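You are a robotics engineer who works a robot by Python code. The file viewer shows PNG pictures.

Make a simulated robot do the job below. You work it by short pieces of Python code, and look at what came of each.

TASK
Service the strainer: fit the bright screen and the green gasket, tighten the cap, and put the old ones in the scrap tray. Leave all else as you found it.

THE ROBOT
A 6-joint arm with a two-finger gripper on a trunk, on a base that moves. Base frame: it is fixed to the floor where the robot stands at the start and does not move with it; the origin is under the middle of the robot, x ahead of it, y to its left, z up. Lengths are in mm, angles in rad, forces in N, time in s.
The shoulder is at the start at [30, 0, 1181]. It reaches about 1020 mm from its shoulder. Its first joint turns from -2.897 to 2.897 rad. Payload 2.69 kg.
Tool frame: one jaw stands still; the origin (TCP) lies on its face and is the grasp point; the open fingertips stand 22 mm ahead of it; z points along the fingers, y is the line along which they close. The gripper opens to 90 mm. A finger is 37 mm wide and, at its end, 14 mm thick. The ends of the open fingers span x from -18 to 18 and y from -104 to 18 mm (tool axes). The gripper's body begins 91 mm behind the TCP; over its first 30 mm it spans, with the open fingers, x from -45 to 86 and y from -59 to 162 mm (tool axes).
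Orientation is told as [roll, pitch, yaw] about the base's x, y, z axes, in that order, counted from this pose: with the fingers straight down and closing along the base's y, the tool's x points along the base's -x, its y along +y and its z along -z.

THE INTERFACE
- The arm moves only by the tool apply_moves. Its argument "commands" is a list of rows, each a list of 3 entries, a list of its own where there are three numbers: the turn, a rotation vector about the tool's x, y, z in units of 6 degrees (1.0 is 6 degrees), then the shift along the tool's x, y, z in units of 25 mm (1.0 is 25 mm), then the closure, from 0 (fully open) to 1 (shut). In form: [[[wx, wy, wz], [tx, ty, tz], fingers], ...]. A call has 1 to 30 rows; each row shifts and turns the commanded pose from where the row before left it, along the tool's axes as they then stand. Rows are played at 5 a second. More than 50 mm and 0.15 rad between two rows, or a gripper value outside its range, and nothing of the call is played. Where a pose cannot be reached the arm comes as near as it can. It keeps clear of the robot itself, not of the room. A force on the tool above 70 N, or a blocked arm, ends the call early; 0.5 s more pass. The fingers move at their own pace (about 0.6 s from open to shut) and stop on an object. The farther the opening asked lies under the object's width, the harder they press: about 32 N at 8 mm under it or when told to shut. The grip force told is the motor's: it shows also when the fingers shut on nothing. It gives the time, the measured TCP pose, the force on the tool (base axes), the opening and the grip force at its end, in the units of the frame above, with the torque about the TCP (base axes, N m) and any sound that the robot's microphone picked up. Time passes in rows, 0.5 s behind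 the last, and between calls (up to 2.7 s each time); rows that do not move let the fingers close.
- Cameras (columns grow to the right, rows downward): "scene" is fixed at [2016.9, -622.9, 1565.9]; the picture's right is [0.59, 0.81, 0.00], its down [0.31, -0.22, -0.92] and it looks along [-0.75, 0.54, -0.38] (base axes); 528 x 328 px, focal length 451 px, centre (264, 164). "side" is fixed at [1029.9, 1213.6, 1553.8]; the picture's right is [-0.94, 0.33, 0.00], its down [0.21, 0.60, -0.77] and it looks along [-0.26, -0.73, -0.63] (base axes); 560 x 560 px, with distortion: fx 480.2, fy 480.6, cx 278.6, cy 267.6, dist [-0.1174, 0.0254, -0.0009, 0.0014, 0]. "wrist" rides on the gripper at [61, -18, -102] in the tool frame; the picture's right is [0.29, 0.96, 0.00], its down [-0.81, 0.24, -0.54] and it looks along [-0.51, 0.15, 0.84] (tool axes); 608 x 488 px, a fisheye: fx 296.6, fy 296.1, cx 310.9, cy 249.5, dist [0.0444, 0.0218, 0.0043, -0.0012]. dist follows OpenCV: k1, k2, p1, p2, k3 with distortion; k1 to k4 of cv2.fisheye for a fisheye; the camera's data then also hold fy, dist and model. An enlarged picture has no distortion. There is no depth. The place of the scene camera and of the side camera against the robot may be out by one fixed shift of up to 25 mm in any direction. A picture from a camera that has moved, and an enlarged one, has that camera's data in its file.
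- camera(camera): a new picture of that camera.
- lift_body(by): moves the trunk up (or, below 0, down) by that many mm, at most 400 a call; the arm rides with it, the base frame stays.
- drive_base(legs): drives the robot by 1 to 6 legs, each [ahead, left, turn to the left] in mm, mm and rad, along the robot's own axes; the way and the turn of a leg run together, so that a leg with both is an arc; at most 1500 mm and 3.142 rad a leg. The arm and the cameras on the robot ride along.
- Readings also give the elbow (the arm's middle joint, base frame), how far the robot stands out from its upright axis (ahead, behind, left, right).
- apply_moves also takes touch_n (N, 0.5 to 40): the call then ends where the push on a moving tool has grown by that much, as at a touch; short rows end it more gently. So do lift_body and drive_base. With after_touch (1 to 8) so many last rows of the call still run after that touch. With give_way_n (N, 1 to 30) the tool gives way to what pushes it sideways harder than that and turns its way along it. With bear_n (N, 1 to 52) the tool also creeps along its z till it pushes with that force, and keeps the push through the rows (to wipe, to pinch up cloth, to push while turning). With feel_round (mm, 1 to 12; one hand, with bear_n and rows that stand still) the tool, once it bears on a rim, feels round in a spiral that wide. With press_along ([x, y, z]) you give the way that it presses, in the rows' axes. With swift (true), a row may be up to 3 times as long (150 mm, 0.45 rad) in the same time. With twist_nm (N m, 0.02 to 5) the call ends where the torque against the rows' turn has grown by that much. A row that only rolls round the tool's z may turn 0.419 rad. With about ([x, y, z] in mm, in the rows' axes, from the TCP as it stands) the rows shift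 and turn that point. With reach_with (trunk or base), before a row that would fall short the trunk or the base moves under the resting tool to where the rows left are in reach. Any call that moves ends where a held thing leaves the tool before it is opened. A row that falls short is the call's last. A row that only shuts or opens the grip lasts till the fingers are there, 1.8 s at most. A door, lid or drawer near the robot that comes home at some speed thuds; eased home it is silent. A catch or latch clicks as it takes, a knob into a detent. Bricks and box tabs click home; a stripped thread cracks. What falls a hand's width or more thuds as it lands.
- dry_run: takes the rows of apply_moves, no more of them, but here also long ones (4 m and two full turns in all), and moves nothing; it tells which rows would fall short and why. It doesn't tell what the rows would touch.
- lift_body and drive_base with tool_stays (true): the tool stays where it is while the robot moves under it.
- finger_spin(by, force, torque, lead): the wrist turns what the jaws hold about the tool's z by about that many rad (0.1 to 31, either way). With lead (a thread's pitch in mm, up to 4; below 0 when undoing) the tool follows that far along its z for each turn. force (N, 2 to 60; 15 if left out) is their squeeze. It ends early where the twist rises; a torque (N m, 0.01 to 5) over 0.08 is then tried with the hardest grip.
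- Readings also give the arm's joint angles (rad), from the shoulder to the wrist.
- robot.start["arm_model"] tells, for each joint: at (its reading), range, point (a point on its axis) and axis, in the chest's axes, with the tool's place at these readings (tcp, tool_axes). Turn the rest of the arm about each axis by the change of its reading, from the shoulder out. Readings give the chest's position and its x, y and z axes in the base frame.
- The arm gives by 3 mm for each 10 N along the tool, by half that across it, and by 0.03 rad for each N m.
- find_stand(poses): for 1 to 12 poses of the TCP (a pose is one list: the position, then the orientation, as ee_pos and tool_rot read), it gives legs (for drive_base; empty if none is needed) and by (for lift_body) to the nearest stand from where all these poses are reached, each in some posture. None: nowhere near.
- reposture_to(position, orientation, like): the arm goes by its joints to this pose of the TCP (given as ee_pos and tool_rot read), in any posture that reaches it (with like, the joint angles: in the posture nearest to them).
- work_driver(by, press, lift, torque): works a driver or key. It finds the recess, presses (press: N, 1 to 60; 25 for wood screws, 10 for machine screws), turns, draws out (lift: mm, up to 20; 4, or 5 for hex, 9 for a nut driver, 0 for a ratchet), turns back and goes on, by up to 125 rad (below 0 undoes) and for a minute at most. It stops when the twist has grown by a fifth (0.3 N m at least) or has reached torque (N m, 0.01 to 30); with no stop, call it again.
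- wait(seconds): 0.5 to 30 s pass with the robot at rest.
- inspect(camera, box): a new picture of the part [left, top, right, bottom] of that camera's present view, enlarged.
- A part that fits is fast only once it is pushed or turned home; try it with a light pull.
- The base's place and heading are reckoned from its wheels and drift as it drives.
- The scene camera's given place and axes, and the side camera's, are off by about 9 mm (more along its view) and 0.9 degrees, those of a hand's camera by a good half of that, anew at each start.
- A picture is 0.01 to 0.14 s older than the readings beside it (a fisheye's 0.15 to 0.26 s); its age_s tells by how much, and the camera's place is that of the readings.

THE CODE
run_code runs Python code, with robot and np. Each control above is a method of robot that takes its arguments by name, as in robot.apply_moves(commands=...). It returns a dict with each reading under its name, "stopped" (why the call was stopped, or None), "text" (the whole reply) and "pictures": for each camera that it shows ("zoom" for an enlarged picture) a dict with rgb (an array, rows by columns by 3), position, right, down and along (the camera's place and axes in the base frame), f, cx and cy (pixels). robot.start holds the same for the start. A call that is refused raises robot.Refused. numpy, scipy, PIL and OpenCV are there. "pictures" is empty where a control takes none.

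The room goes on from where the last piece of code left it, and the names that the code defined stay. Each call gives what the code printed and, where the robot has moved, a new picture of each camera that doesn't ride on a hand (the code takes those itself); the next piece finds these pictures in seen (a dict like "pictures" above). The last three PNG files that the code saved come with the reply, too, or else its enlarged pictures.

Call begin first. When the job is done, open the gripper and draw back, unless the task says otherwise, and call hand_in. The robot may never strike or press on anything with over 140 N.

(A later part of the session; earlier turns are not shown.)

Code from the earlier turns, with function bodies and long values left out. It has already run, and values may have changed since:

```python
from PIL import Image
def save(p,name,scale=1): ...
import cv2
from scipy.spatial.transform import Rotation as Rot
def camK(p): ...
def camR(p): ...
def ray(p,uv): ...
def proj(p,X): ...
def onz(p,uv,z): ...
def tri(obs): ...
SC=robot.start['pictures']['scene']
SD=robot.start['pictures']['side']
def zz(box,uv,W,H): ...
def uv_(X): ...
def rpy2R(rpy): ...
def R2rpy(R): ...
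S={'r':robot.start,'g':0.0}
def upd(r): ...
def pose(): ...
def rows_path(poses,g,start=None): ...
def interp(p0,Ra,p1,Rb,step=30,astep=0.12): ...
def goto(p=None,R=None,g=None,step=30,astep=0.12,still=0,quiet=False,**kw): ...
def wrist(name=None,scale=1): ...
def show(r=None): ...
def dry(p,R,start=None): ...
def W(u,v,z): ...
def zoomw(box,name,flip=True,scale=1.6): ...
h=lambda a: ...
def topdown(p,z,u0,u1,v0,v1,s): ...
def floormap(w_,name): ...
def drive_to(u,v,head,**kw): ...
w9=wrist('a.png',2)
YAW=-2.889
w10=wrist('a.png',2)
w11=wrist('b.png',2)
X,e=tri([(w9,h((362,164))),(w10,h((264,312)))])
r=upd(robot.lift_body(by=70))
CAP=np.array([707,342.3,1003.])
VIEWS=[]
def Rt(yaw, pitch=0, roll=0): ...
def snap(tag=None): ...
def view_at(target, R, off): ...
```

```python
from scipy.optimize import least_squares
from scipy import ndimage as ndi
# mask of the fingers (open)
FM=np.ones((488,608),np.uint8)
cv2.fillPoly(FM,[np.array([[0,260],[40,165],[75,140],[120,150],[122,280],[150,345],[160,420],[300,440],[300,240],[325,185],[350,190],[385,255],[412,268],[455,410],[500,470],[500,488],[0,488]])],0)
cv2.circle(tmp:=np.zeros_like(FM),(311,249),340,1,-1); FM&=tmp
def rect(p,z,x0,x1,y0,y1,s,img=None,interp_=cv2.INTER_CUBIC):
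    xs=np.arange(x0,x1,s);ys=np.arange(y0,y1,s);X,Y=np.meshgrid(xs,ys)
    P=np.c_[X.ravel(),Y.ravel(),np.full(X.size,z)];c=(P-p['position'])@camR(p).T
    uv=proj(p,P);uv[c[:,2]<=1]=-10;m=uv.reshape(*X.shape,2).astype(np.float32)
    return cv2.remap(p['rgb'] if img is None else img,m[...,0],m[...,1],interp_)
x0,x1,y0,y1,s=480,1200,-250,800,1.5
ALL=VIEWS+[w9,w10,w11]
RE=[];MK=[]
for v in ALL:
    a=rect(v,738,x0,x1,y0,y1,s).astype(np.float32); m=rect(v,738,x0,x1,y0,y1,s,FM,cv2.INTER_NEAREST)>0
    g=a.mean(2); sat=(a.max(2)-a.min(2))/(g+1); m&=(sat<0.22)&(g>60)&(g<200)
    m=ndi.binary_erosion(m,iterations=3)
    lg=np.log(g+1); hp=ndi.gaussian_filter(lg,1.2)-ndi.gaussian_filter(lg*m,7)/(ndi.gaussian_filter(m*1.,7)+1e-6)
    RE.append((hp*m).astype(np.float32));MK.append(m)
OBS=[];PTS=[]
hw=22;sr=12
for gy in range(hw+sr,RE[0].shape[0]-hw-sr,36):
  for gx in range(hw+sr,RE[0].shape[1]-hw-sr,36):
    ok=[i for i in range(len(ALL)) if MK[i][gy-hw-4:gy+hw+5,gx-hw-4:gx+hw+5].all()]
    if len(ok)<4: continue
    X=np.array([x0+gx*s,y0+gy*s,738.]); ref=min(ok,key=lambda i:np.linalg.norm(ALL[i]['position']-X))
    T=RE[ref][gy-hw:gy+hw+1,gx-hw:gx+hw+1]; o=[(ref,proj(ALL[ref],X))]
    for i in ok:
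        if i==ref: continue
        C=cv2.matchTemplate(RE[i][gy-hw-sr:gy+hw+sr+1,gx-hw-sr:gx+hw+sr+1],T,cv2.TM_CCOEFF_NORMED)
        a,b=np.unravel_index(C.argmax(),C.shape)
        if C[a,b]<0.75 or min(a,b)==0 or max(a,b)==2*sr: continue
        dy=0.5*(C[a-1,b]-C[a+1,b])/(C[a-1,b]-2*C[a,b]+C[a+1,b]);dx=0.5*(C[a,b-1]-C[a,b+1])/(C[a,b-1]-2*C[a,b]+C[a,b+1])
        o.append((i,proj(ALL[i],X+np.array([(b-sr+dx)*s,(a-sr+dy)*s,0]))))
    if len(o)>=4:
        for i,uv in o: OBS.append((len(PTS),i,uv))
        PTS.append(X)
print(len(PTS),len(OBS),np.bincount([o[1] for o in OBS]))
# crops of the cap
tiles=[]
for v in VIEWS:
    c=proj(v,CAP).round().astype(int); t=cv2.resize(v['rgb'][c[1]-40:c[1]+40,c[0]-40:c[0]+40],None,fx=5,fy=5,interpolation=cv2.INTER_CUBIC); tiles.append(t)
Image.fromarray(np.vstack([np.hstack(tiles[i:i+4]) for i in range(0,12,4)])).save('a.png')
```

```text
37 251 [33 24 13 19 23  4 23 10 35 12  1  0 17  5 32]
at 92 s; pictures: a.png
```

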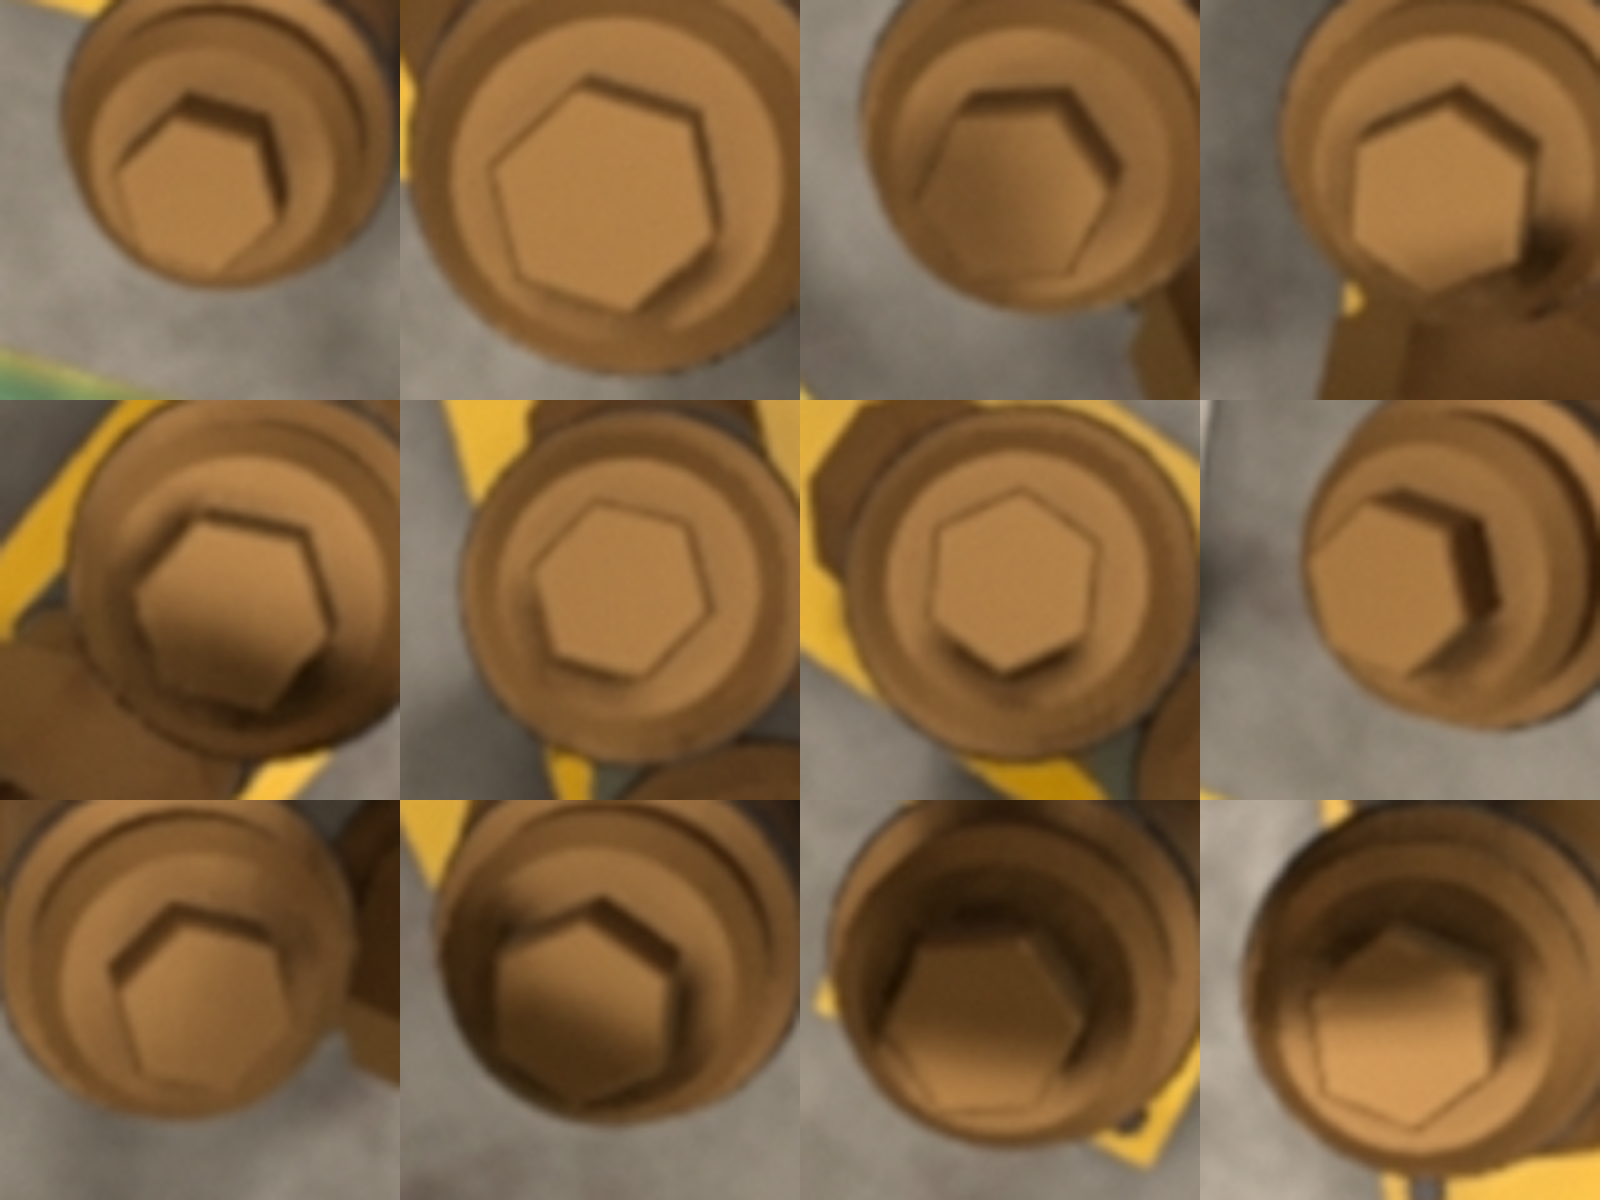

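```python
HX=[[(181,116),(260,137),(279,220),(217,273),(137,252),(118,174)],
[(581,88),(693,124),(713,238),(631,311),(520,276),(495,168)],
[(962,110),(1060,106),(1108,190),(1070,272),(968,278),(917,200)],
[(1450,104),(1528,161),(1518,256),(1432,293),(1355,238),(1359,143)],
[(201,520),(301,537),(328,634),(267,709),(166,692),(134,598)],
[(599,499),(687,524),(708,610),(640,677),(555,654),(535,569)],
[(1022,489),(1098,543),(1087,632),(1005,671),(932,618),(939,530)],
[(1371,502),(1446,531),(1469,620),(1408,675),(1331,645),(1311,557)],
[(186,921),(274,947),(292,1038),(230,1100),(142,1074),(119,987)],
[(588,917),(670,975),(665,1066),(579,1105),(497,1050),(498,958)],
[(921,937),(1024,936),(1084,1021),(1034,1108),(938,1111),(881,1030)],
[(1394,937),(1484,980),(1494,1077),(1415,1129),(1325,1092),(1311,995)]]
HEXO=[];angs=[]
for i,v in enumerate(VIEWS):
    c=proj(v,CAP).round().astype(int)
    uv=(np.array(HX[i],float)-[400*(i%4),400*(i//4)]+0.5)/5-0.5+c-40
    P=onz(v,uv,1003); d=P-P.mean(0); a=np.arctan2(d[:,1],d[:,0]); a0=np.angle(np.exp(6j*a).sum())/6
    angs.append(a0); HEXO.append((uv,a)); print(i,P.mean(0),np.linalg.norm(d,axis=1).mean().round(2),round(a0,3))
B0=[np.array([732,449,748.]),np.array([777,241,748.]),np.array([648,431,748.]),np.array([693,223,748.])]
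OB2=[]
for j,B in enumerate(B0):
    for i,v in enumerate(ALL):
        c=proj(v,B); ci=c.round().astype(int)
        if not(15<ci[0]<590 and 15<ci[1]<470) or not FM[ci[1],ci[0]]: continue
        a=v['rgb'][ci[1]-12:ci[1]+13,ci[0]-12:ci[0]+13].astype(float)
        yl=(a[...,0]+a[...,1])/2-a[...,2]; m=yl<0.55*np.percentile(yl,80); lab,n=ndi.label(m)
        for k in range(1,n+1):
            mk=lab==k
            if 12<mk.sum()<110 and not(mk[0].any() or mk[-1].any() or mk[:,0].any() or mk[:,-1].any()):
                cy,cx=ndi.center_of_mass(mk); OB2.append((j,i,np.array([ci[0]-12+cx,ci[1]-12+cy])))
print(len(OB2),np.bincount([o[0] for o in OB2]))
def corr(p,d):
    q=dict(p); Rc=camR(p).T; Rn=Rc@Rot.from_rotvec(d[3:6]).as_matrix()
    q['position']=np.array(p['position'],float)+Rc@d[:3]; q['right'],q['down'],q['along']=Rn.T; return q
nP=len(PTS)
def unpack(x): return x[:6],x[6:11],x[11:23].reshape(4,3),x[23],x[24:24+2*nP].reshape(-1,2),x[24+2*nP:].reshape(-1,6)
def res(x,sp=0.3,sr_=0.0012):
    d,hx,B,zt,P,dv=unpack(x); C=[corr(corr(v,d),dv[i]) for i,v in enumerate(ALL)]; out=[]
    for i,c in enumerate(C):
        o=[(j,uv) for j,ii,uv in OBS if ii==i]
        if o: out.append((proj(c,np.c_[P[[j for j,_ in o]],np.full(len(o),zt)]).reshape(-1,2)-[uv for _,uv in o]).ravel()/0.4)
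        o=[(j,uv) for j,ii,uv in OB2 if ii==i]
        if o: out.append((proj(c,B[[j for j,_ in o]]).reshape(-1,2)-[uv for _,uv in o]).ravel()/0.4)
        if i<12:
            uv,a=HEXO[i]; k=np.round((a-angs[1])/(np.pi/3)); aa=hx[3]+k*np.pi/3
            out.append((proj(c,hx[:3]+hx[4]*np.c_[np.cos(aa),np.sin(aa),0*aa])-uv).ravel()/0.5)
    out.append((dv[:,:3]/sp).ravel());out.append((dv[:,3:]/sr_).ravel());out.append(d[:3]/6);out.append(d[3:]/0.01)
    return np.concatenate(out)
xx=np.r_[np.zeros(6),CAP,angs[1],13.8,np.ravel(B0),738,np.array(PTS)[:,:2].ravel(),np.zeros(6*len(ALL))]
sol=least_squares(res,xx,loss='soft_l1',x_scale='jac',max_nfev=30)
d,hx,B,zt,P,dv=unpack(sol.x); print('d',d[:3],np.degrees(d[3:]),'hex',hx,'zt',zt);print(B);print(np.c_[dv[:,:3],dv[:,3:]*1000]); print(np.sqrt(np.mean(sol.fun**2)))
cov=np.linalg.inv(sol.jac.T@sol.jac);print(np.sqrt(np.diag(cov))[:11],np.sqrt(cov[23,23]))
```

```text
0 [ 707.531  343.24  1003.   ] 13.55 -0.325
1 [ 707.618  341.952 1003.   ] 13.26 -0.325
2 [ 708.946  342.579 1003.   ] 13.45 -0.332
3 [ 711.876  344.019 1003.   ] 13.15 -0.298
4 [ 710.89   344.593 1003.   ] 13.77 -0.3
5 [ 710.055  343.866 1003.   ] 13.25 -0.33
6 [ 710.279  343.309 1003.   ] 13.29 -0.304
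7 [ 707.354  345.223 1003.   ] 13.19 -0.314
8 [ 706.259  340.737 1003.   ] 13.7 -0.347
9 [ 706.387  345.469 1003.   ] 13.68 -0.286
10 [ 707.449  346.377 1003.   ] 13.93 -0.333
11 [ 706.832  346.571 1003.   ] 13.39 -0.352
33 [13  8 11  1]
d [-2.051  0.541 -6.193] [-0.286  0.142  0.413] hex [ 708.933  344.965 1009.632   -0.325   13.351] zt 740.253470905931
[[734.475 448.54  753.749]
 [777.671 240.819 754.54 ]
 [644.74  429.681 755.774]
 [698.655  87.458  -2.165]]
[[ 0.16   0.042  0.217 -0.7   -0.256 -0.357]
 [-0.342 -0.234 -0.011  0.88  -2.847 -0.447]
 [-0.019  0.179 -0.147  0.311  0.96  -0.389]
 [-0.819  0.057 -0.459 -2.36  -1.624 -0.328]
 [ 0.091  0.087  0.269 -0.516 -0.201 -0.363]
 [ 0.042 -0.185 -0.131  0.825  0.276  0.537]
 [-0.113  0.071  0.25   0.93  -1.834 -0.465]
 [-0.067  0.179 -0.105 -1.937  0.15   1.612]
 [ 0.122 -0.702 -0.708 -0.112  1.118  2.098]
 [ 0.719 -0.078  0.073 -0.141  1.086  1.177]
 [ 0.51   0.141  0.15  -0.026  0.778 -0.016]
 [-0.681  0.118 -0.029 -1.772 -0.464 -0.729]
 [ 0.077 -0.044 -0.019  0.434  5.739 -1.022]
 [-0.083 -0.067  0.031  0.798 -1.815 -0.368]
 [ 0.055  0.009  0.136  1.292  0.398  0.951]]
1.250098332799042
[0.3   0.604 1.308 0.001 0.001 0.002 0.235 0.195 0.918 0.005 0.08 ] 1.4785331057757605
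at 92 s; pictures: none, as the robot has not moved
```

```python
DCAL=d.copy(); CAP=hx[:3].copy()
def at(target,R,off): return np.array(target,float)-R@np.array(off,float)
def settle(p,R,g=None,tol=0.5,atol=0.003,n=3):
    for i in range(n):
        p0,Ra=pose()
        if np.linalg.norm(p0-p)<tol and np.linalg.norm(Rot.from_matrix(Ra.T@R).as_rotvec())<atol: break
        goto(p,R,g=g,quiet=True,still=1)
def push(dvec,touch=3,step=2,**kw):
    p0,Ra=pose(); dvec=np.array(dvec,float); n=int(np.ceil(np.linalg.norm(dvec)/step)); t=Ra.T@dvec/n/25
    left=n
    while left>0:
        k=min(30,left); r=upd(robot.apply_moves(commands=[[[0,0,0],list(t),S['g']]]*k,touch_n=touch,**kw)); left-=k
        if r['stopped'] or 'out of reach' in r['text']: break
    show(r); return r
R=Rt(0)
r=goto(at(CAP+[0,0,60],R,(0,6,22)),R)
r=goto(at(CAP+[0,0,15],R,(0,6,22)),R,still=2)
r=push([0,0,-28],touch=3,step=1); print(r['text'])
r=upd(robot.wait(seconds=1)); show()
wrist('a.png',2)
```

```text
t 95.8 pos [706.0, 351.4, 1094.7] rot [0.005, -0.001, -2.891] F [0.2, 0.9, 0.1] M [-0.01, -0.01, 0.0] open 90.0 ff 0.0 q [0.138, 0.927, 0.0, 1.101, 0.003, 1.11, -0.138]  
t 96.9 pos [706.8, 353.2, 1044.8] rot [-0.003, -0.002, -2.892] F [-0.5, 0.0, 0.4] M [-0.01, -0.03, 0.02] open 90.0 ff 0.1 q [0.138, 0.977, 0.0, 1.133, -0.003, 1.023, -0.134]  ['mean force: [-0.25, -0.12, -0.29]']
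t 100.5 pos [709.6, 352.3, 1032.9] rot [-0.001, -0.002, -2.892] F [0.2, -1.6, 1.4] M [-0.05, 0.05, 0.01] open 90.0 ff 0.0 q [0.138, 0.995, 0.0, 1.14, -0.002, 1.002, -0.134] STOP: stopped in row 16: the force on the tool changed by as much as was asked; the commanded pose now lies on the row's line, as far along as the tool got ["stopped in row 16: the force on the tool changed by as much as was asked; the commanded pose now lies on the row's line, as far along as the tool got"]
time: 100.5
ee_pos: [709.6, 352.3, 1032.9]
tool_rot: [-0.001, -0.002, -2.892]
ft_force: [0.2, -1.6, 1.4]
moment: [-0.05, 0.05, 0.01]
opening: 90.0
finger_force: 0.0
joint angles: [0.138, 0.995, 0.0, 1.14, -0.002, 1.002, -0.134]
elbow: [1050.0, 395.1, 1441.6]
joints allow a turn about the tool's z of: [3.142, -2.793]
trunk travel left (down, up): [-322.0, 218.0]
robot x, y, heading: [1440.2, 438.3, -2.888]
stands out: [810.0, 270.0, 270.0, 270.0]
chest position: [1432.9, 439.2, 1252.0]
chest axes: [[-0.9682, -0.25, -0.004], [0.25, -0.9682, 0.0004], [-0.004, -0.0006, 1.0]]
stopped in row 16: the force on the tool changed by as much as was asked; the commanded pose now lies on the row's line, as far along as the tool got
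t 101.5 pos [708.0, 353.2, 1032.4] rot [-0.001, -0.002, -2.892] F [0.2, 0.0, 2.2] M [-0.05, -0.01, 0.02] open 90.0 ff 0.1 q [0.138, 0.997, 0.0, 1.136, -0.002, 1.004, -0.134]  ['mean force: [0.52, -0.48, 1.46]']
at 102 s; pictures: scene, side, a.png
```

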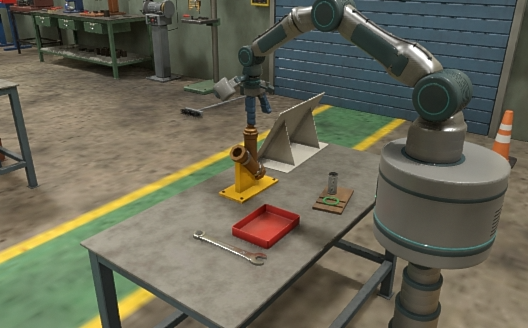

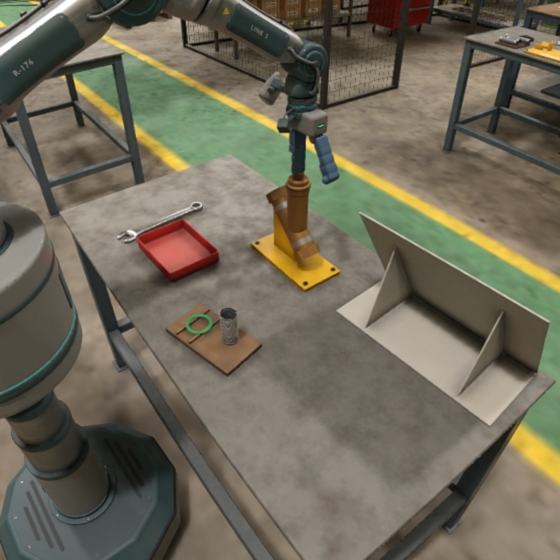

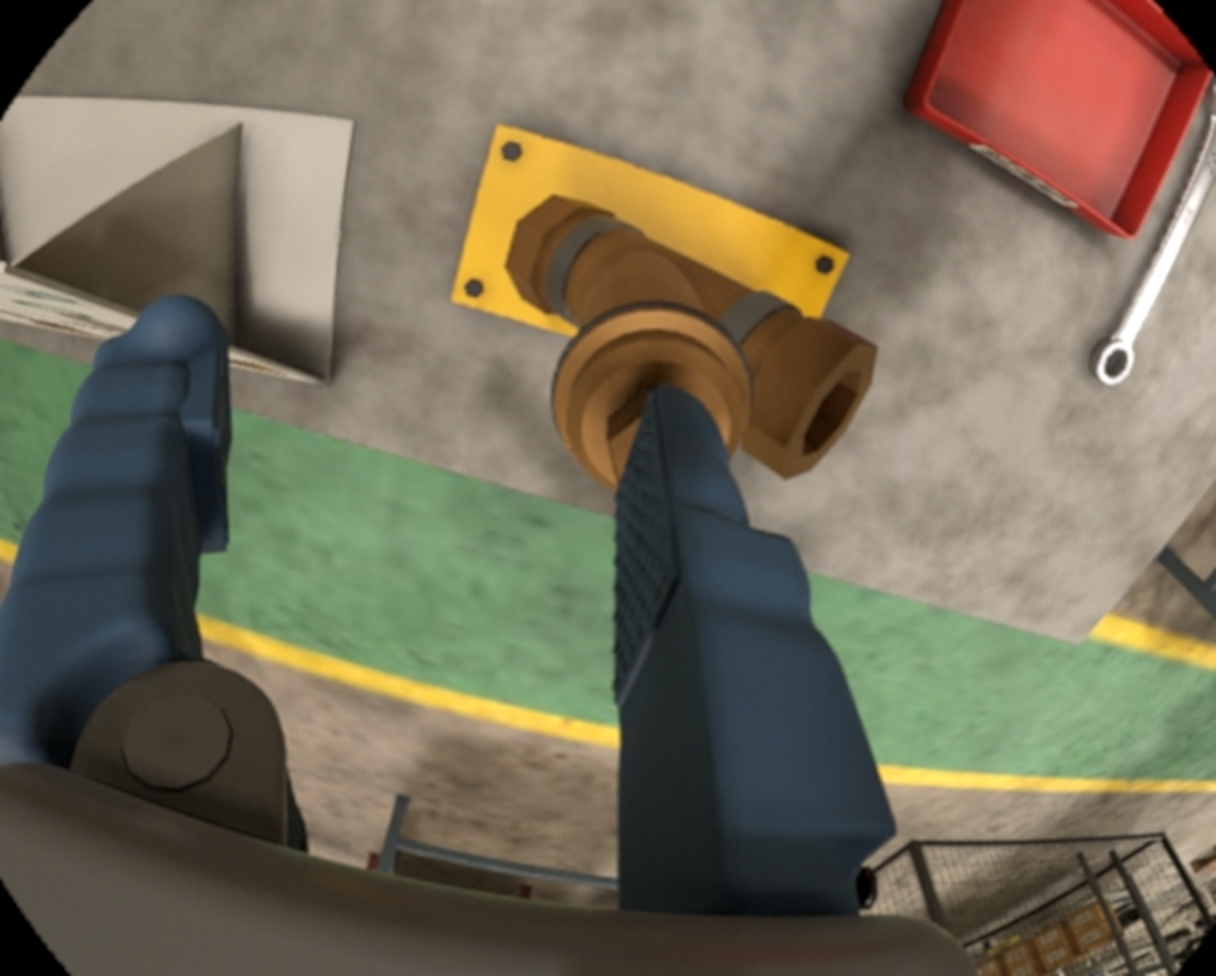

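```python
def goto(p=None,R=None,g=None,step=30,astep=0.12,still=2,quiet=False,**kw):
    p0,Ra=pose(); p=p0 if p is None else np.array(p,float); R=Ra if R is None else (R if np.ndim(R)==2 else rpy2R(R))
    if g is not None: S['g']=g
    rows=rows_path(interp(p0,Ra,p,R,step,astep),S['g'])+[[[0,0,0],[0,0,0],S['g']]]*still
    for i in range(0,len(rows),30):
        r=upd(robot.apply_moves(commands=rows[i:i+30],**kw))
        if r['stopped'] or 'out of reach' in r['text']: quiet=False; break
    if not quiet: show(r)
    return r
def grip(g,n=3,quiet=False):
    S['g']=g; r=upd(robot.apply_moves(commands=[[[0,0,0],[0,0,0],g]]*n))
    if not quiet: show(r)
    return r
def op(mm): return float(np.clip(1-mm/90,0,1))
def zoom_fixed(cam,X,half,off=(0,0)):
    P=SC if cam=='scene' else SD; c=proj(P,X)+OFFS[cam]+np.array(off); H,Wd=P['rgb'].shape[:2]; hx_=half*Wd/H
    box=[c[0]-hx_,c[1]-half,c[0]+hx_,c[1]+half]
    return robot.inspect(camera=cam,box=[int(round(b)) for b in box])['pictures']['zoom']
OFFS={'scene':np.array([250.5,125.5])-proj(SC,CAP),'side':np.array([298,172.])-proj(SD,CAP)}
print(OFFS)
r=goto(pose()[0]+[0,0,60])
r=goto(W(1050,-150,1100),Rt(-0.88))
tiles=[];wt=[]
for mm in (90,64,40,20,0):
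    grip(op(mm)); p,R=pose()
    tiles.append(zoom_fixed('scene',p+R@[0,-30,-25],32)['rgb']); wt.append(wrist()['rgb'])
tiles.append(tiles[0]*0);wt.append(wt[0]*0)
Image.fromarray(np.vstack([np.hstack(tiles[:3]),np.hstack(tiles[3:])])).save('a.png')
Image.fromarray(np.vstack([np.hstack(wt[:3]),np.hstack(wt[3:])])).save('b.png')
```

```text
{'scene': array([-17.377,  -9.927]), 'side': array([ 12.946, -20.659])}
t 103.0 pos [708.1, 351.8, 1094.2] rot [-0.003, -0.002, -2.892] F [0.6, 0.3, -0.3] M [-0.04, 0.01, 0.01] open 90.0 ff 0.1 q [0.138, 0.92, 0.0, 1.114, -0.003, 1.103, -0.133]  ['mean force: [0.14, -0.16, 0.32]']
t 107.1 pos [1050.5, 156.8, 1098.5] rot [-0.005, 0.0, 2.517] F [0.1, 0.6, 0.1] M [-0.01, 0.0, -0.01] open 90.0 ff 0.1 q [-0.407, 0.393, 0.0, 2.098, 0.0, 0.653, 1.285]  ['mean force: [0.18, -0.36, 0.25]']
t 107.8 pos [1050.6, 156.8, 1098.6] rot [-0.005, 0.0, 2.517] F [0.0, 0.4, 0.5] M [-0.03, -0.03, -0.02] open 90.0 ff 0.1 q [-0.407, 0.393, 0.0, 2.098, -0.002, 0.653, 1.285]  ['mean force: [0.02, -0.28, -0.25]']
t 108.8 pos [1050.0, 157.3, 1098.5] rot [-0.007, 0.0, 2.517] F [-0.7, 0.5, -0.1] M [0.02, -0.01, 0.0] open 64.1 ff 0.0 q [-0.405, 0.394, 0.0, 2.094, -0.002, 0.654, 1.285]  ['mean force: [0.1, 0.1, 0.2]']
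t 110.0 pos [1049.7, 155.7, 1100.1] rot [-0.007, 0.0, 2.517] F [-0.4, -0.3, 0.9] M [-0.01, 0.01, 0.06] open 40.0 ff 0.1 q [-0.405, 0.394, 0.0, 2.094, -0.002, 0.656, 1.285]  ['mean force: [0.07, 0.02, 0.15]']
t 111.0 pos [1050.9, 156.4, 1098.9] rot [-0.005, 0.0, 2.517] F [-0.5, -0.9, 0.5] M [0.0, 0.01, -0.02] open 20.0 ff 0.2 q [-0.407, 0.393, 0.0, 2.098, -0.002, 0.651, 1.285]  ['mean force: [-0.1, -0.35, 0.18]']
t 112.0 pos [1050.0, 156.3, 1099.4] rot [-0.007, 0.0, 2.517] F [-0.3, 0.3, 0.4] M [0.01, 0.03, 0.0] open 0.0 ff 25.0 q [-0.407, 0.393, 0.0, 2.096, -0.003, 0.654, 1.286]  ['mean force: [-0.04, 0.15, -0.21]']
at 112 s; pictures: scene, side, a.png, b.png
```

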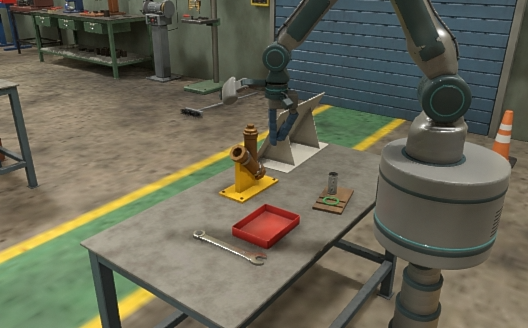

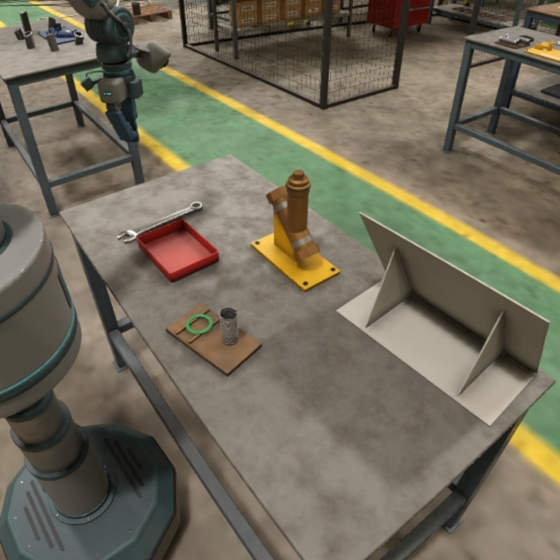

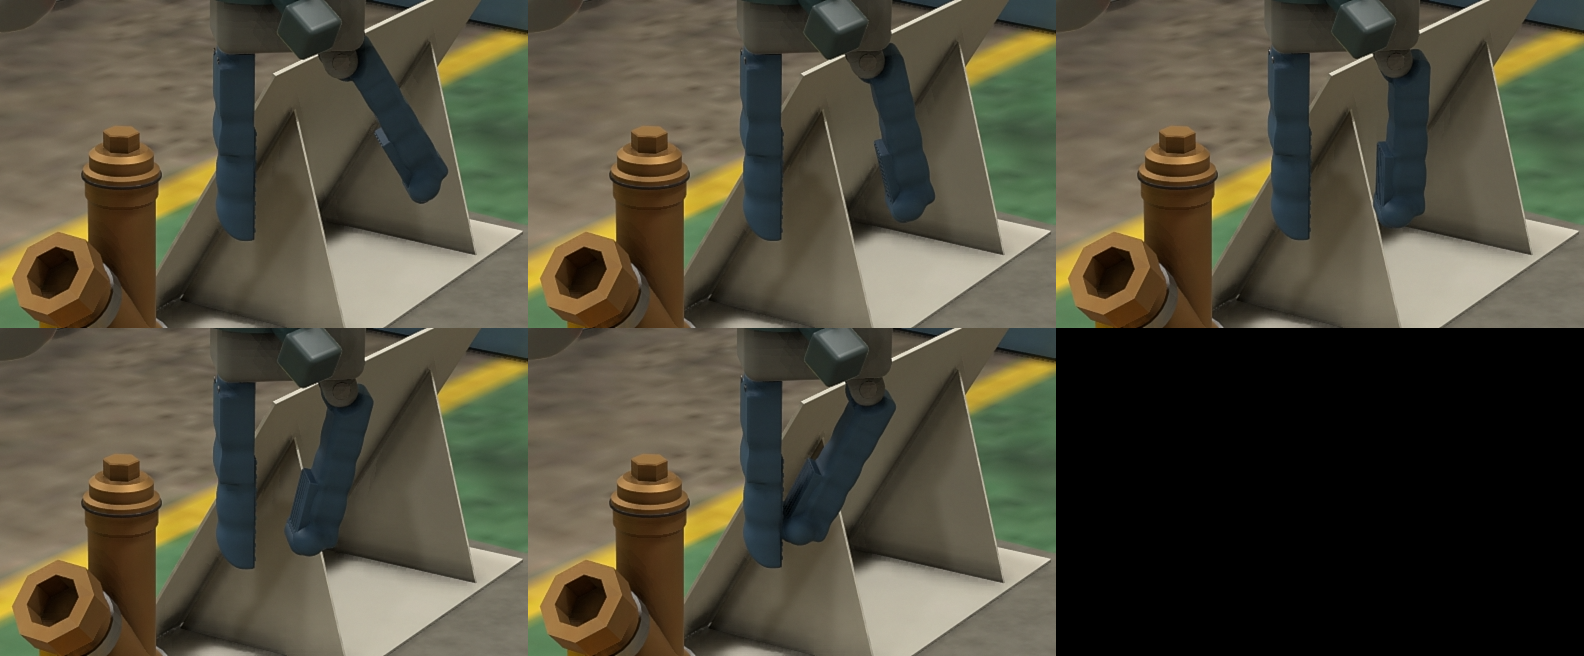

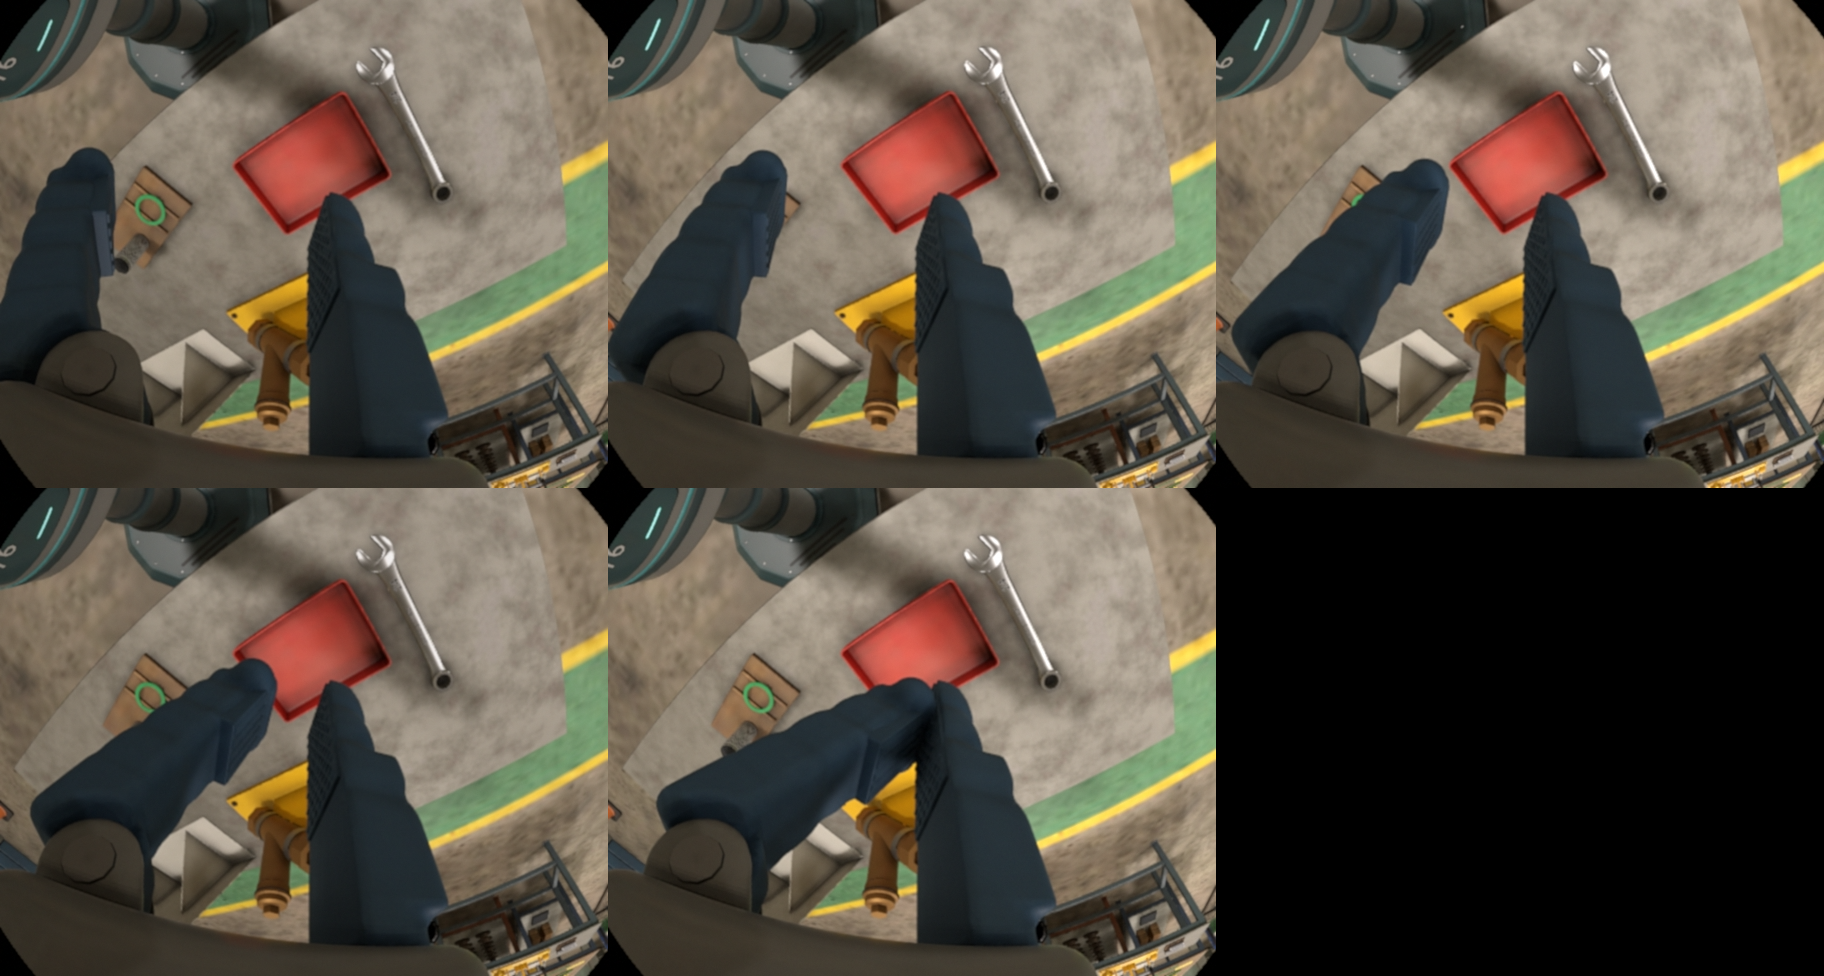

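```python
Pg=W(1130,-330,1120)
SCp=np.array(SC['position'])+ (CAP-np.array([659.7,304.6,1038.4]))   # scene camera in present odometry, roughly
xd=SCp-Pg; xd/=np.linalg.norm(xd); yd=np.cross([0,0,-1.],xd); yd/=np.linalg.norm(yd); zd=np.cross(xd,yd)
Rg=np.c_[xd,yd,zd]; print(Rg,R2rpy(Rg),np.linalg.norm(SCp-Pg)); print(dry(Pg,Rg))
r=goto(Pg,Rg,g=0)
PROF={}
for mm in (90,64,44,24,18,0):
    grip(op(mm),quiet=True); p,R=pose()
    PROF[mm]=zoom_fixed('scene',p+R@[0,-30,-25],36,off=(0,0))
tiles=[PROF[k]['rgb'] for k in PROF]
Image.fromarray(np.vstack([np.hstack(tiles[:3]),np.hstack(tiles[3:])])).save('a.png')
print(PROF[0]['f'])
```

```text
[[ 0.777 -0.552  0.304]
 [-0.514 -0.834 -0.201]
 [ 0.364 -0.    -0.931]] [0.    0.373 2.557] 1144.6747593092857
every row is in reach
t 114.2 pos [1176.5, 1.3, 1122.9] rot [0.002, 0.373, 2.556] F [0.0, 0.3, -0.6] M [0.0, -0.04, 0.03] open 89.5 ff 0.0 q [-0.646, 0.443, 0.0, 1.979, 0.52, 0.819, 1.105]  ['mean force: [0.36, -0.65, 0.34]']
2050.9
at 120 s; pictures: scene, side, a.png
```

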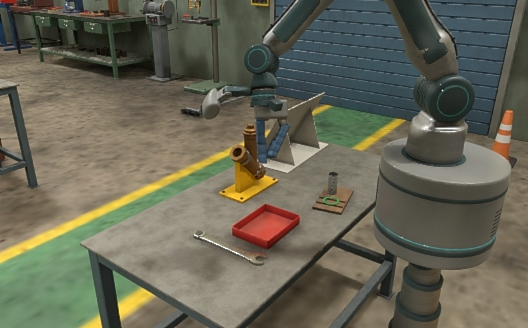

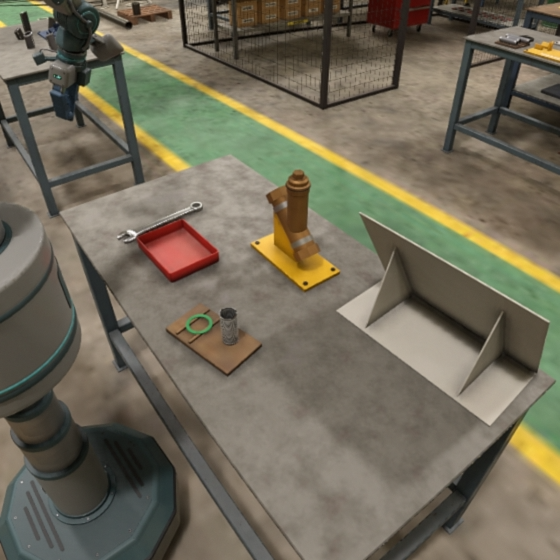

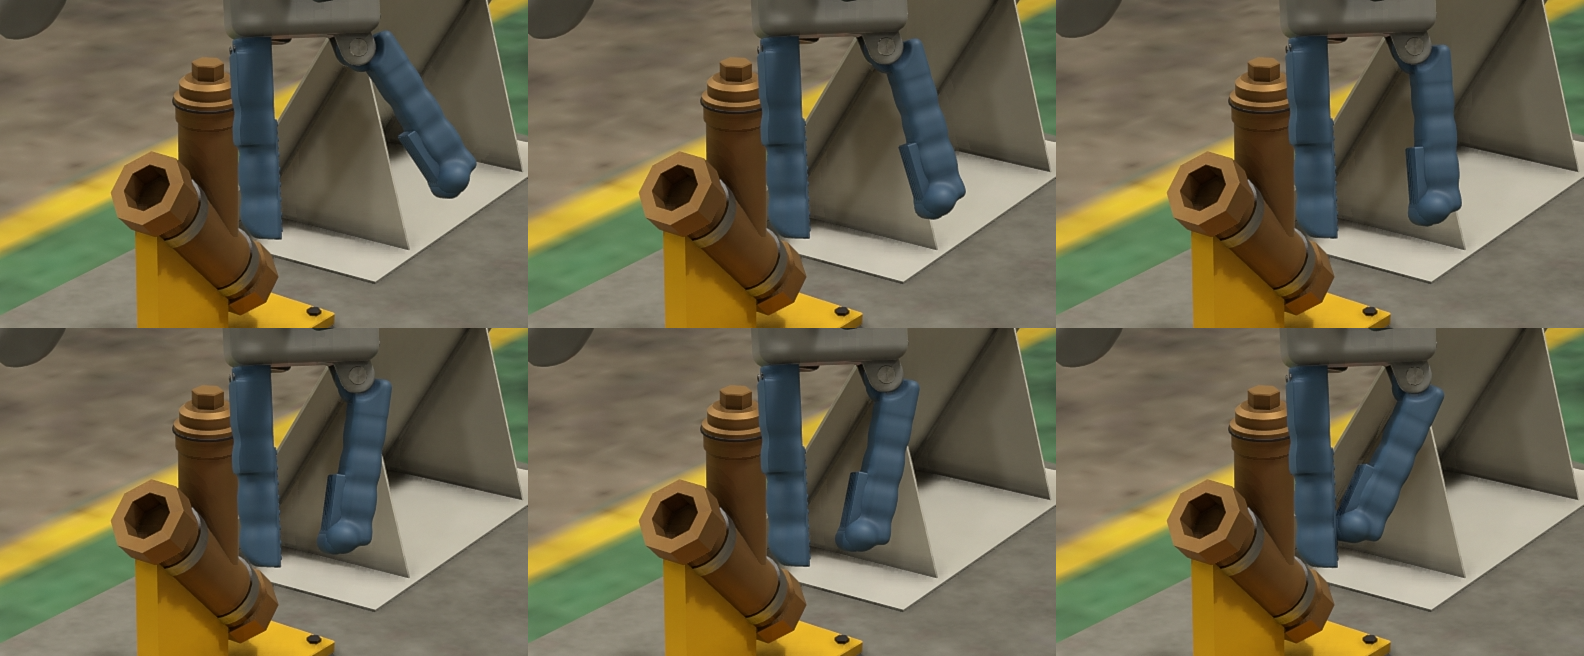

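```python
def gridded(z,o,k=4):
    # o: pixel of the fixed tip's inner corner (y=0,z=22)
    sc=z['f']/1145; a=cv2.resize(z['rgb'],None,fx=k,fy=k,interpolation=cv2.INTER_CUBIC); ang=np.arctan2(5,110)*0+0.022
    ey=np.array([-np.cos(ang),np.sin(ang)]);ez=np.array([np.sin(ang),np.cos(ang)])
    f=lambda y,zz_:tuple(((np.array(o)+sc*(y*ey+(zz_-22)*ez))*k).astype(int))
    b=a.copy()
    for y in range(-100,21,10): cv2.line(b,f(y,-100),f(y,30),(255,255,0),1); cv2.putText(a,str(y),f(y+2,35),0,0.5,(255,255,0));cv2.putText(b,str(y),f(y+2,35),0,0.5,(255,255,0))
    for zz_ in range(-100,31,10): cv2.line(b,f(20,zz_),f(-100,zz_),(255,255,0),1); cv2.putText(a,str(zz_),f(27,zz_),0,0.5,(255,255,0));cv2.putText(b,str(zz_),f(27,zz_),0,0.5,(255,255,0))
    a=cv2.addWeighted(a,0.6,b,0.4,0); return a[100*k:275*k,225*k:450*k]
Image.fromarray(np.vstack([np.hstack([gridded(PROF[64],(282,238)),gridded(PROF[44],(281,238))]),np.hstack([gridded(PROF[24],(281,238)),gridded(PROF[18],(282,238))])])).save('a.png')
tiles=[]
grip(op(24),quiet=True)
Rg2=np.c_[yd,-xd,zd]; print(np.linalg.det(Rg2),dry(Pg,Rg2))
goto(Pg,Rg2); p,R=pose(); z=zoom_fixed('scene',p+R@[0,0,-25],30); save(z,'b.png',2)
```

```text
1.0000000000000002 every row is in reach
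t 125.0 pos [1178.4, 8.5, 1117.4] rot [-0.376, 0.005, 0.985] F [0.7, 0.3, 0.1] M [-0.02, -0.02, -0.01] open 23.8 ff 0.2 q [-0.639, 0.44, 0.0, 2.009, 0.536, 0.799, 2.649]  ['mean force: [0.16, 0.19, -0.12]']
at 125 s; pictures: scene, side, a.png, b.png
```

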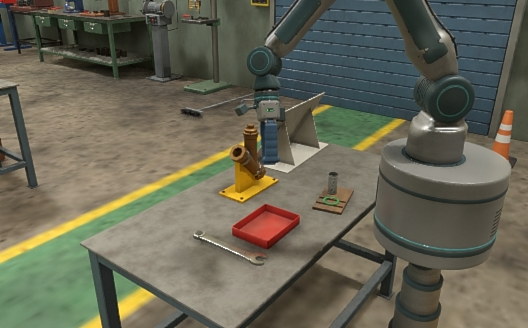

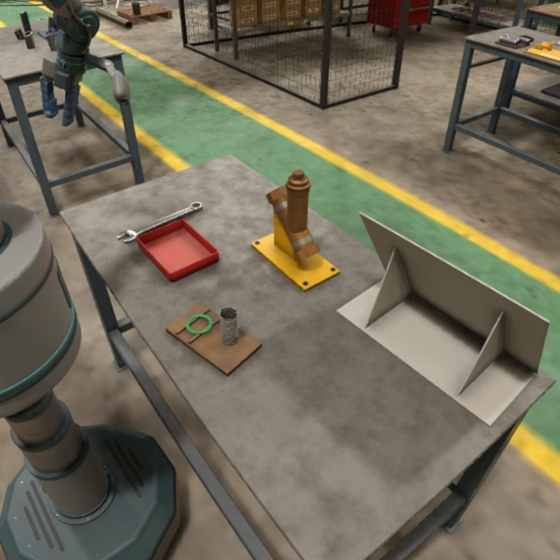

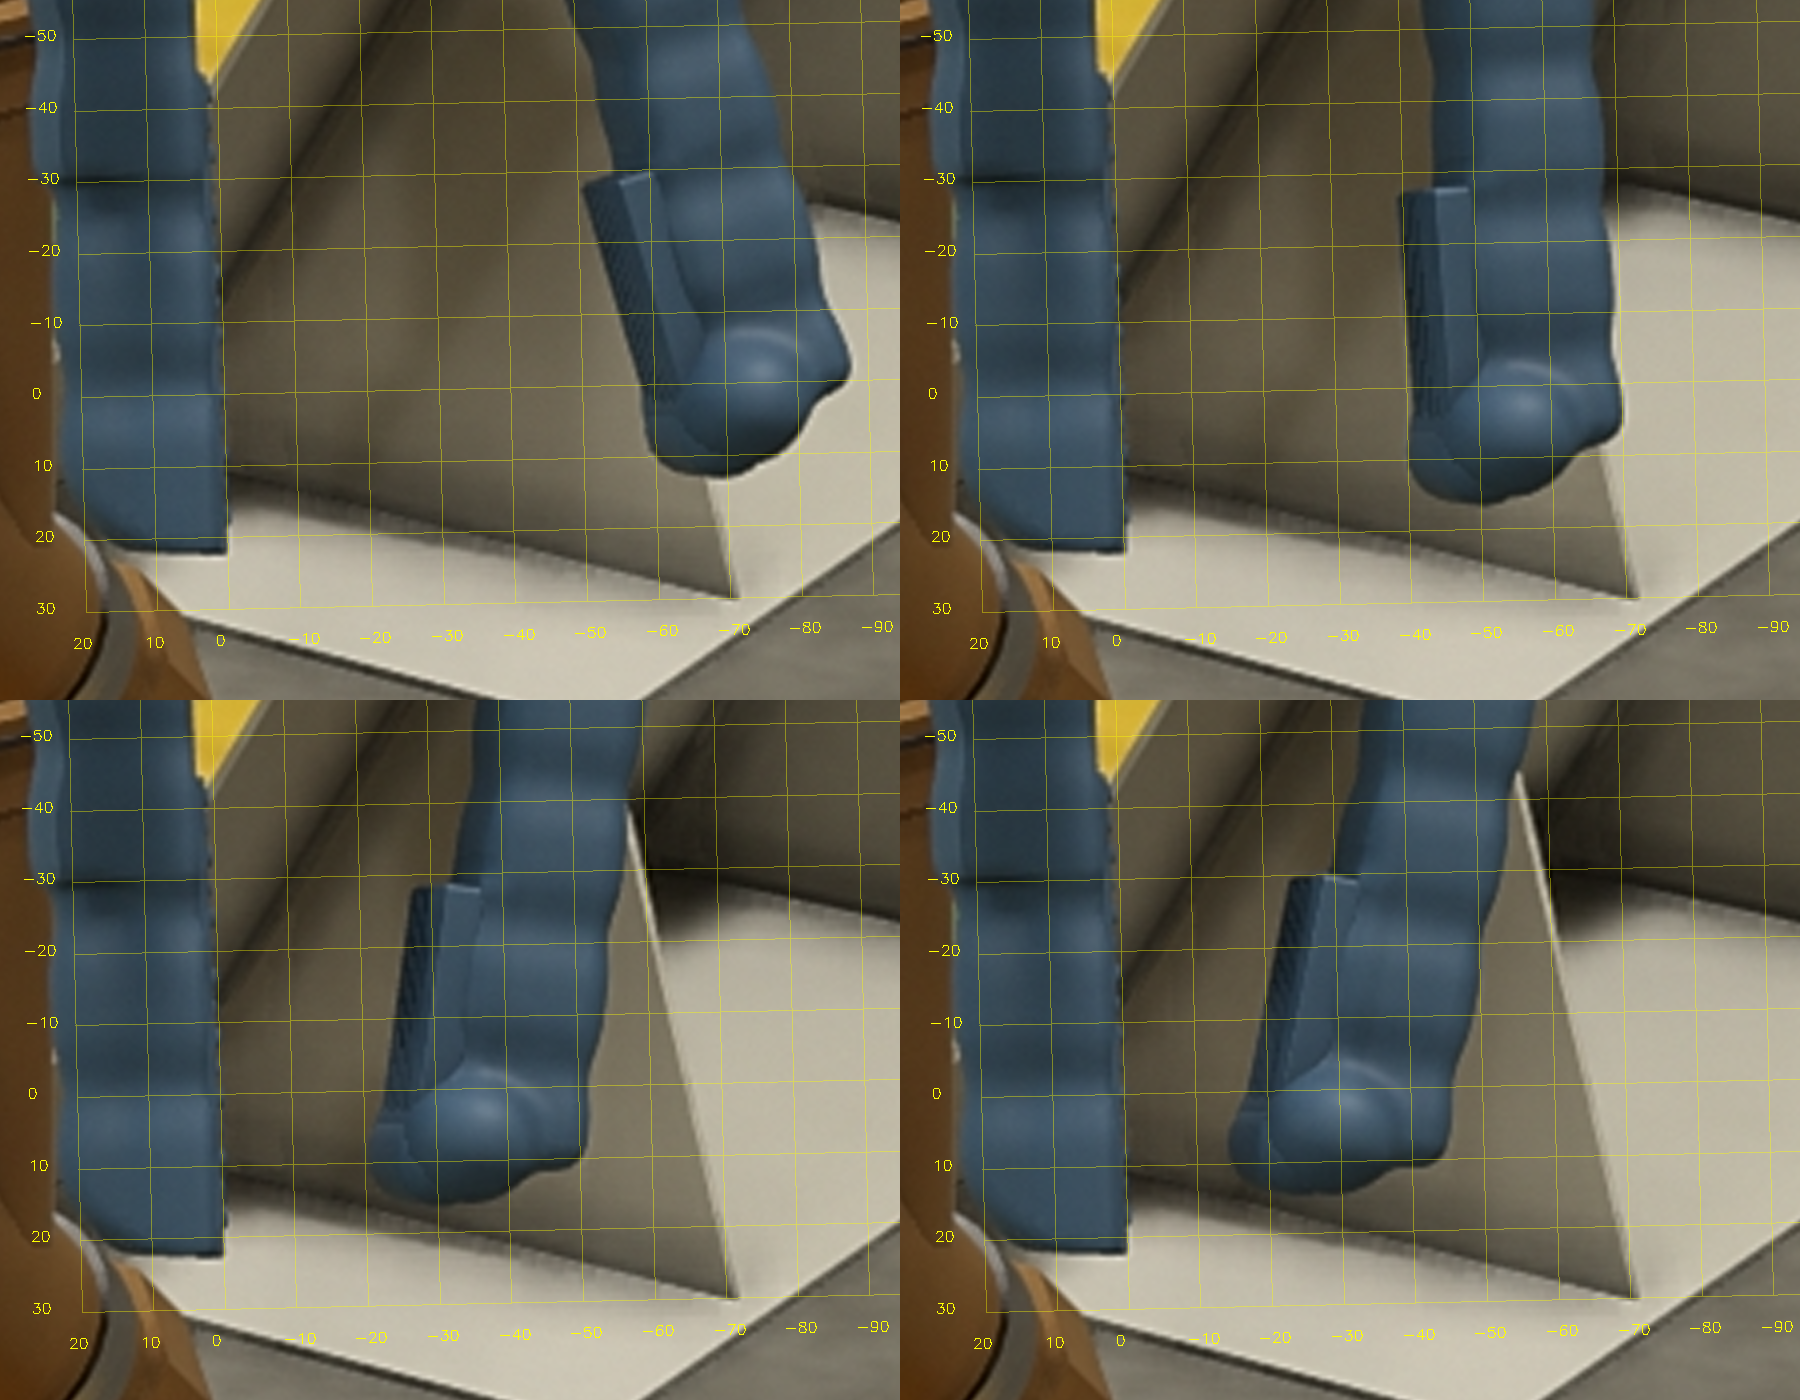

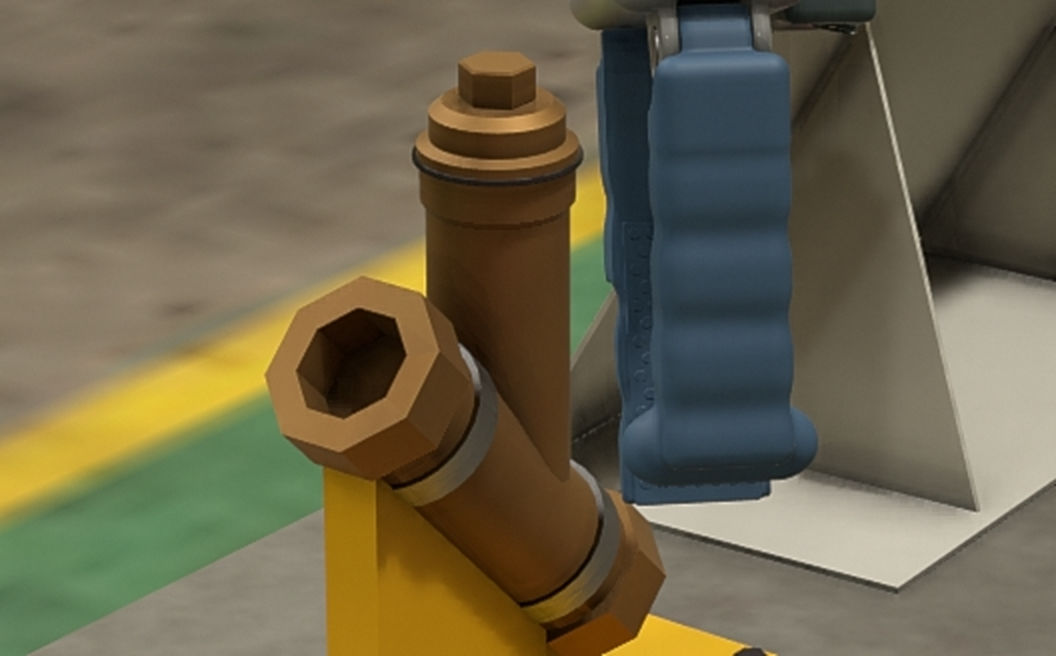

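```python
g0=wt[0][20:200,340:520].mean(2).astype(np.float32)
for a in wt[1:5]:
    Wm=np.eye(2,3,dtype=np.float32); cc,Wm=cv2.findTransformECC(g0,a[20:200,340:520].mean(2).astype(np.float32),Wm,cv2.MOTION_TRANSLATION); print(Wm[:,2])
def cw():
    p=wrist(); q=corr(p,DCAL); q['raw']=p; q['tcp'],q['R']=pose(); return q
def cz(X,half_mm,base=None):
    base=base or cw(); raw=base['raw']; c=proj(base,X); hp=half_mm/np.linalg.norm(X-base['position'])*300
    box=[c[0]-hp*608/488,c[1]-hp,c[0]+hp*608/488,c[1]+hp]
    box=[max(0,box[0]),max(0,box[1]),min(608,box[2]),min(488,box[3])]
    z=dict(robot.inspect(camera='wrist',box=[int(round(b)) for b in box])['pictures']['zoom'])
    Q=camR(base).T@camR(raw); z['position']=np.array(z['position'],float)+base['position']-raw['position']
    for k in('right','down','along'): z[k]=Q@np.array(z[k],float)
    z['tcp'],z['R']=base['tcp'],base['R']; return z
RING=np.array([876,-10,752.]);JAW=np.array([1097,36,750.])
grip(0,quiet=True)
goto(W(1050,-250,1000),Rt(0))
R=Rt(0); goto(at(RING,R,(30,-35,70)),R); a1=cw(); za1=cz(RING,35,a1)
goto(at((RING+JAW)/2,R,(40,-35,130)),R); a2=cw()
save(za1,'a.png',1.6); save(a2,'b.png',2)
save(zoom_fixed('scene',(RING+JAW)/2,26,off=(3,3)),'c.png',2.5)
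```

```text
[ 0.346 -0.468]
[ 0.48  -0.211]
[ 0.209 -0.274]
[ 0.116 -0.212]
t 131.3 pos [1077.4, 60.5, 999.7] rot [-0.001, -0.003, -2.888] F [-0.9, -0.2, 0.4] M [-0.03, 0.0, -0.03] open 89.9 ff 0.1 q [-0.593, 0.66, 0.0, 1.983, -0.003, 0.494, 0.597]  ['mean force: [0.17, -0.03, -0.47]']
t 134.1 pos [858.6, -52.5, 822.6] rot [-0.002, -0.003, -2.89] F [-0.2, -0.9, 0.7] M [-0.04, 0.02, 0.01] open 89.9 ff 0.0 q [-0.471, 1.463, 0.0, 0.757, -0.002, 0.918, 0.475]  ['mean force: [-0.41, -0.38, -0.35]']
t 135.6 pos [953.2, -28.1, 880.5] rot [0.003, 0.004, -2.89] F [0.5, 0.3, 0.3] M [-0.01, -0.01, 0.0] open 89.9 ff 0.0 q [-0.538, 1.126, 0.0, 1.351, 0.01, 0.661, 0.531]  ['mean force: [0.59, 0.1, 0.34]']
at 136 s; pictures: scene, side, a.png, b.png, c.png
```

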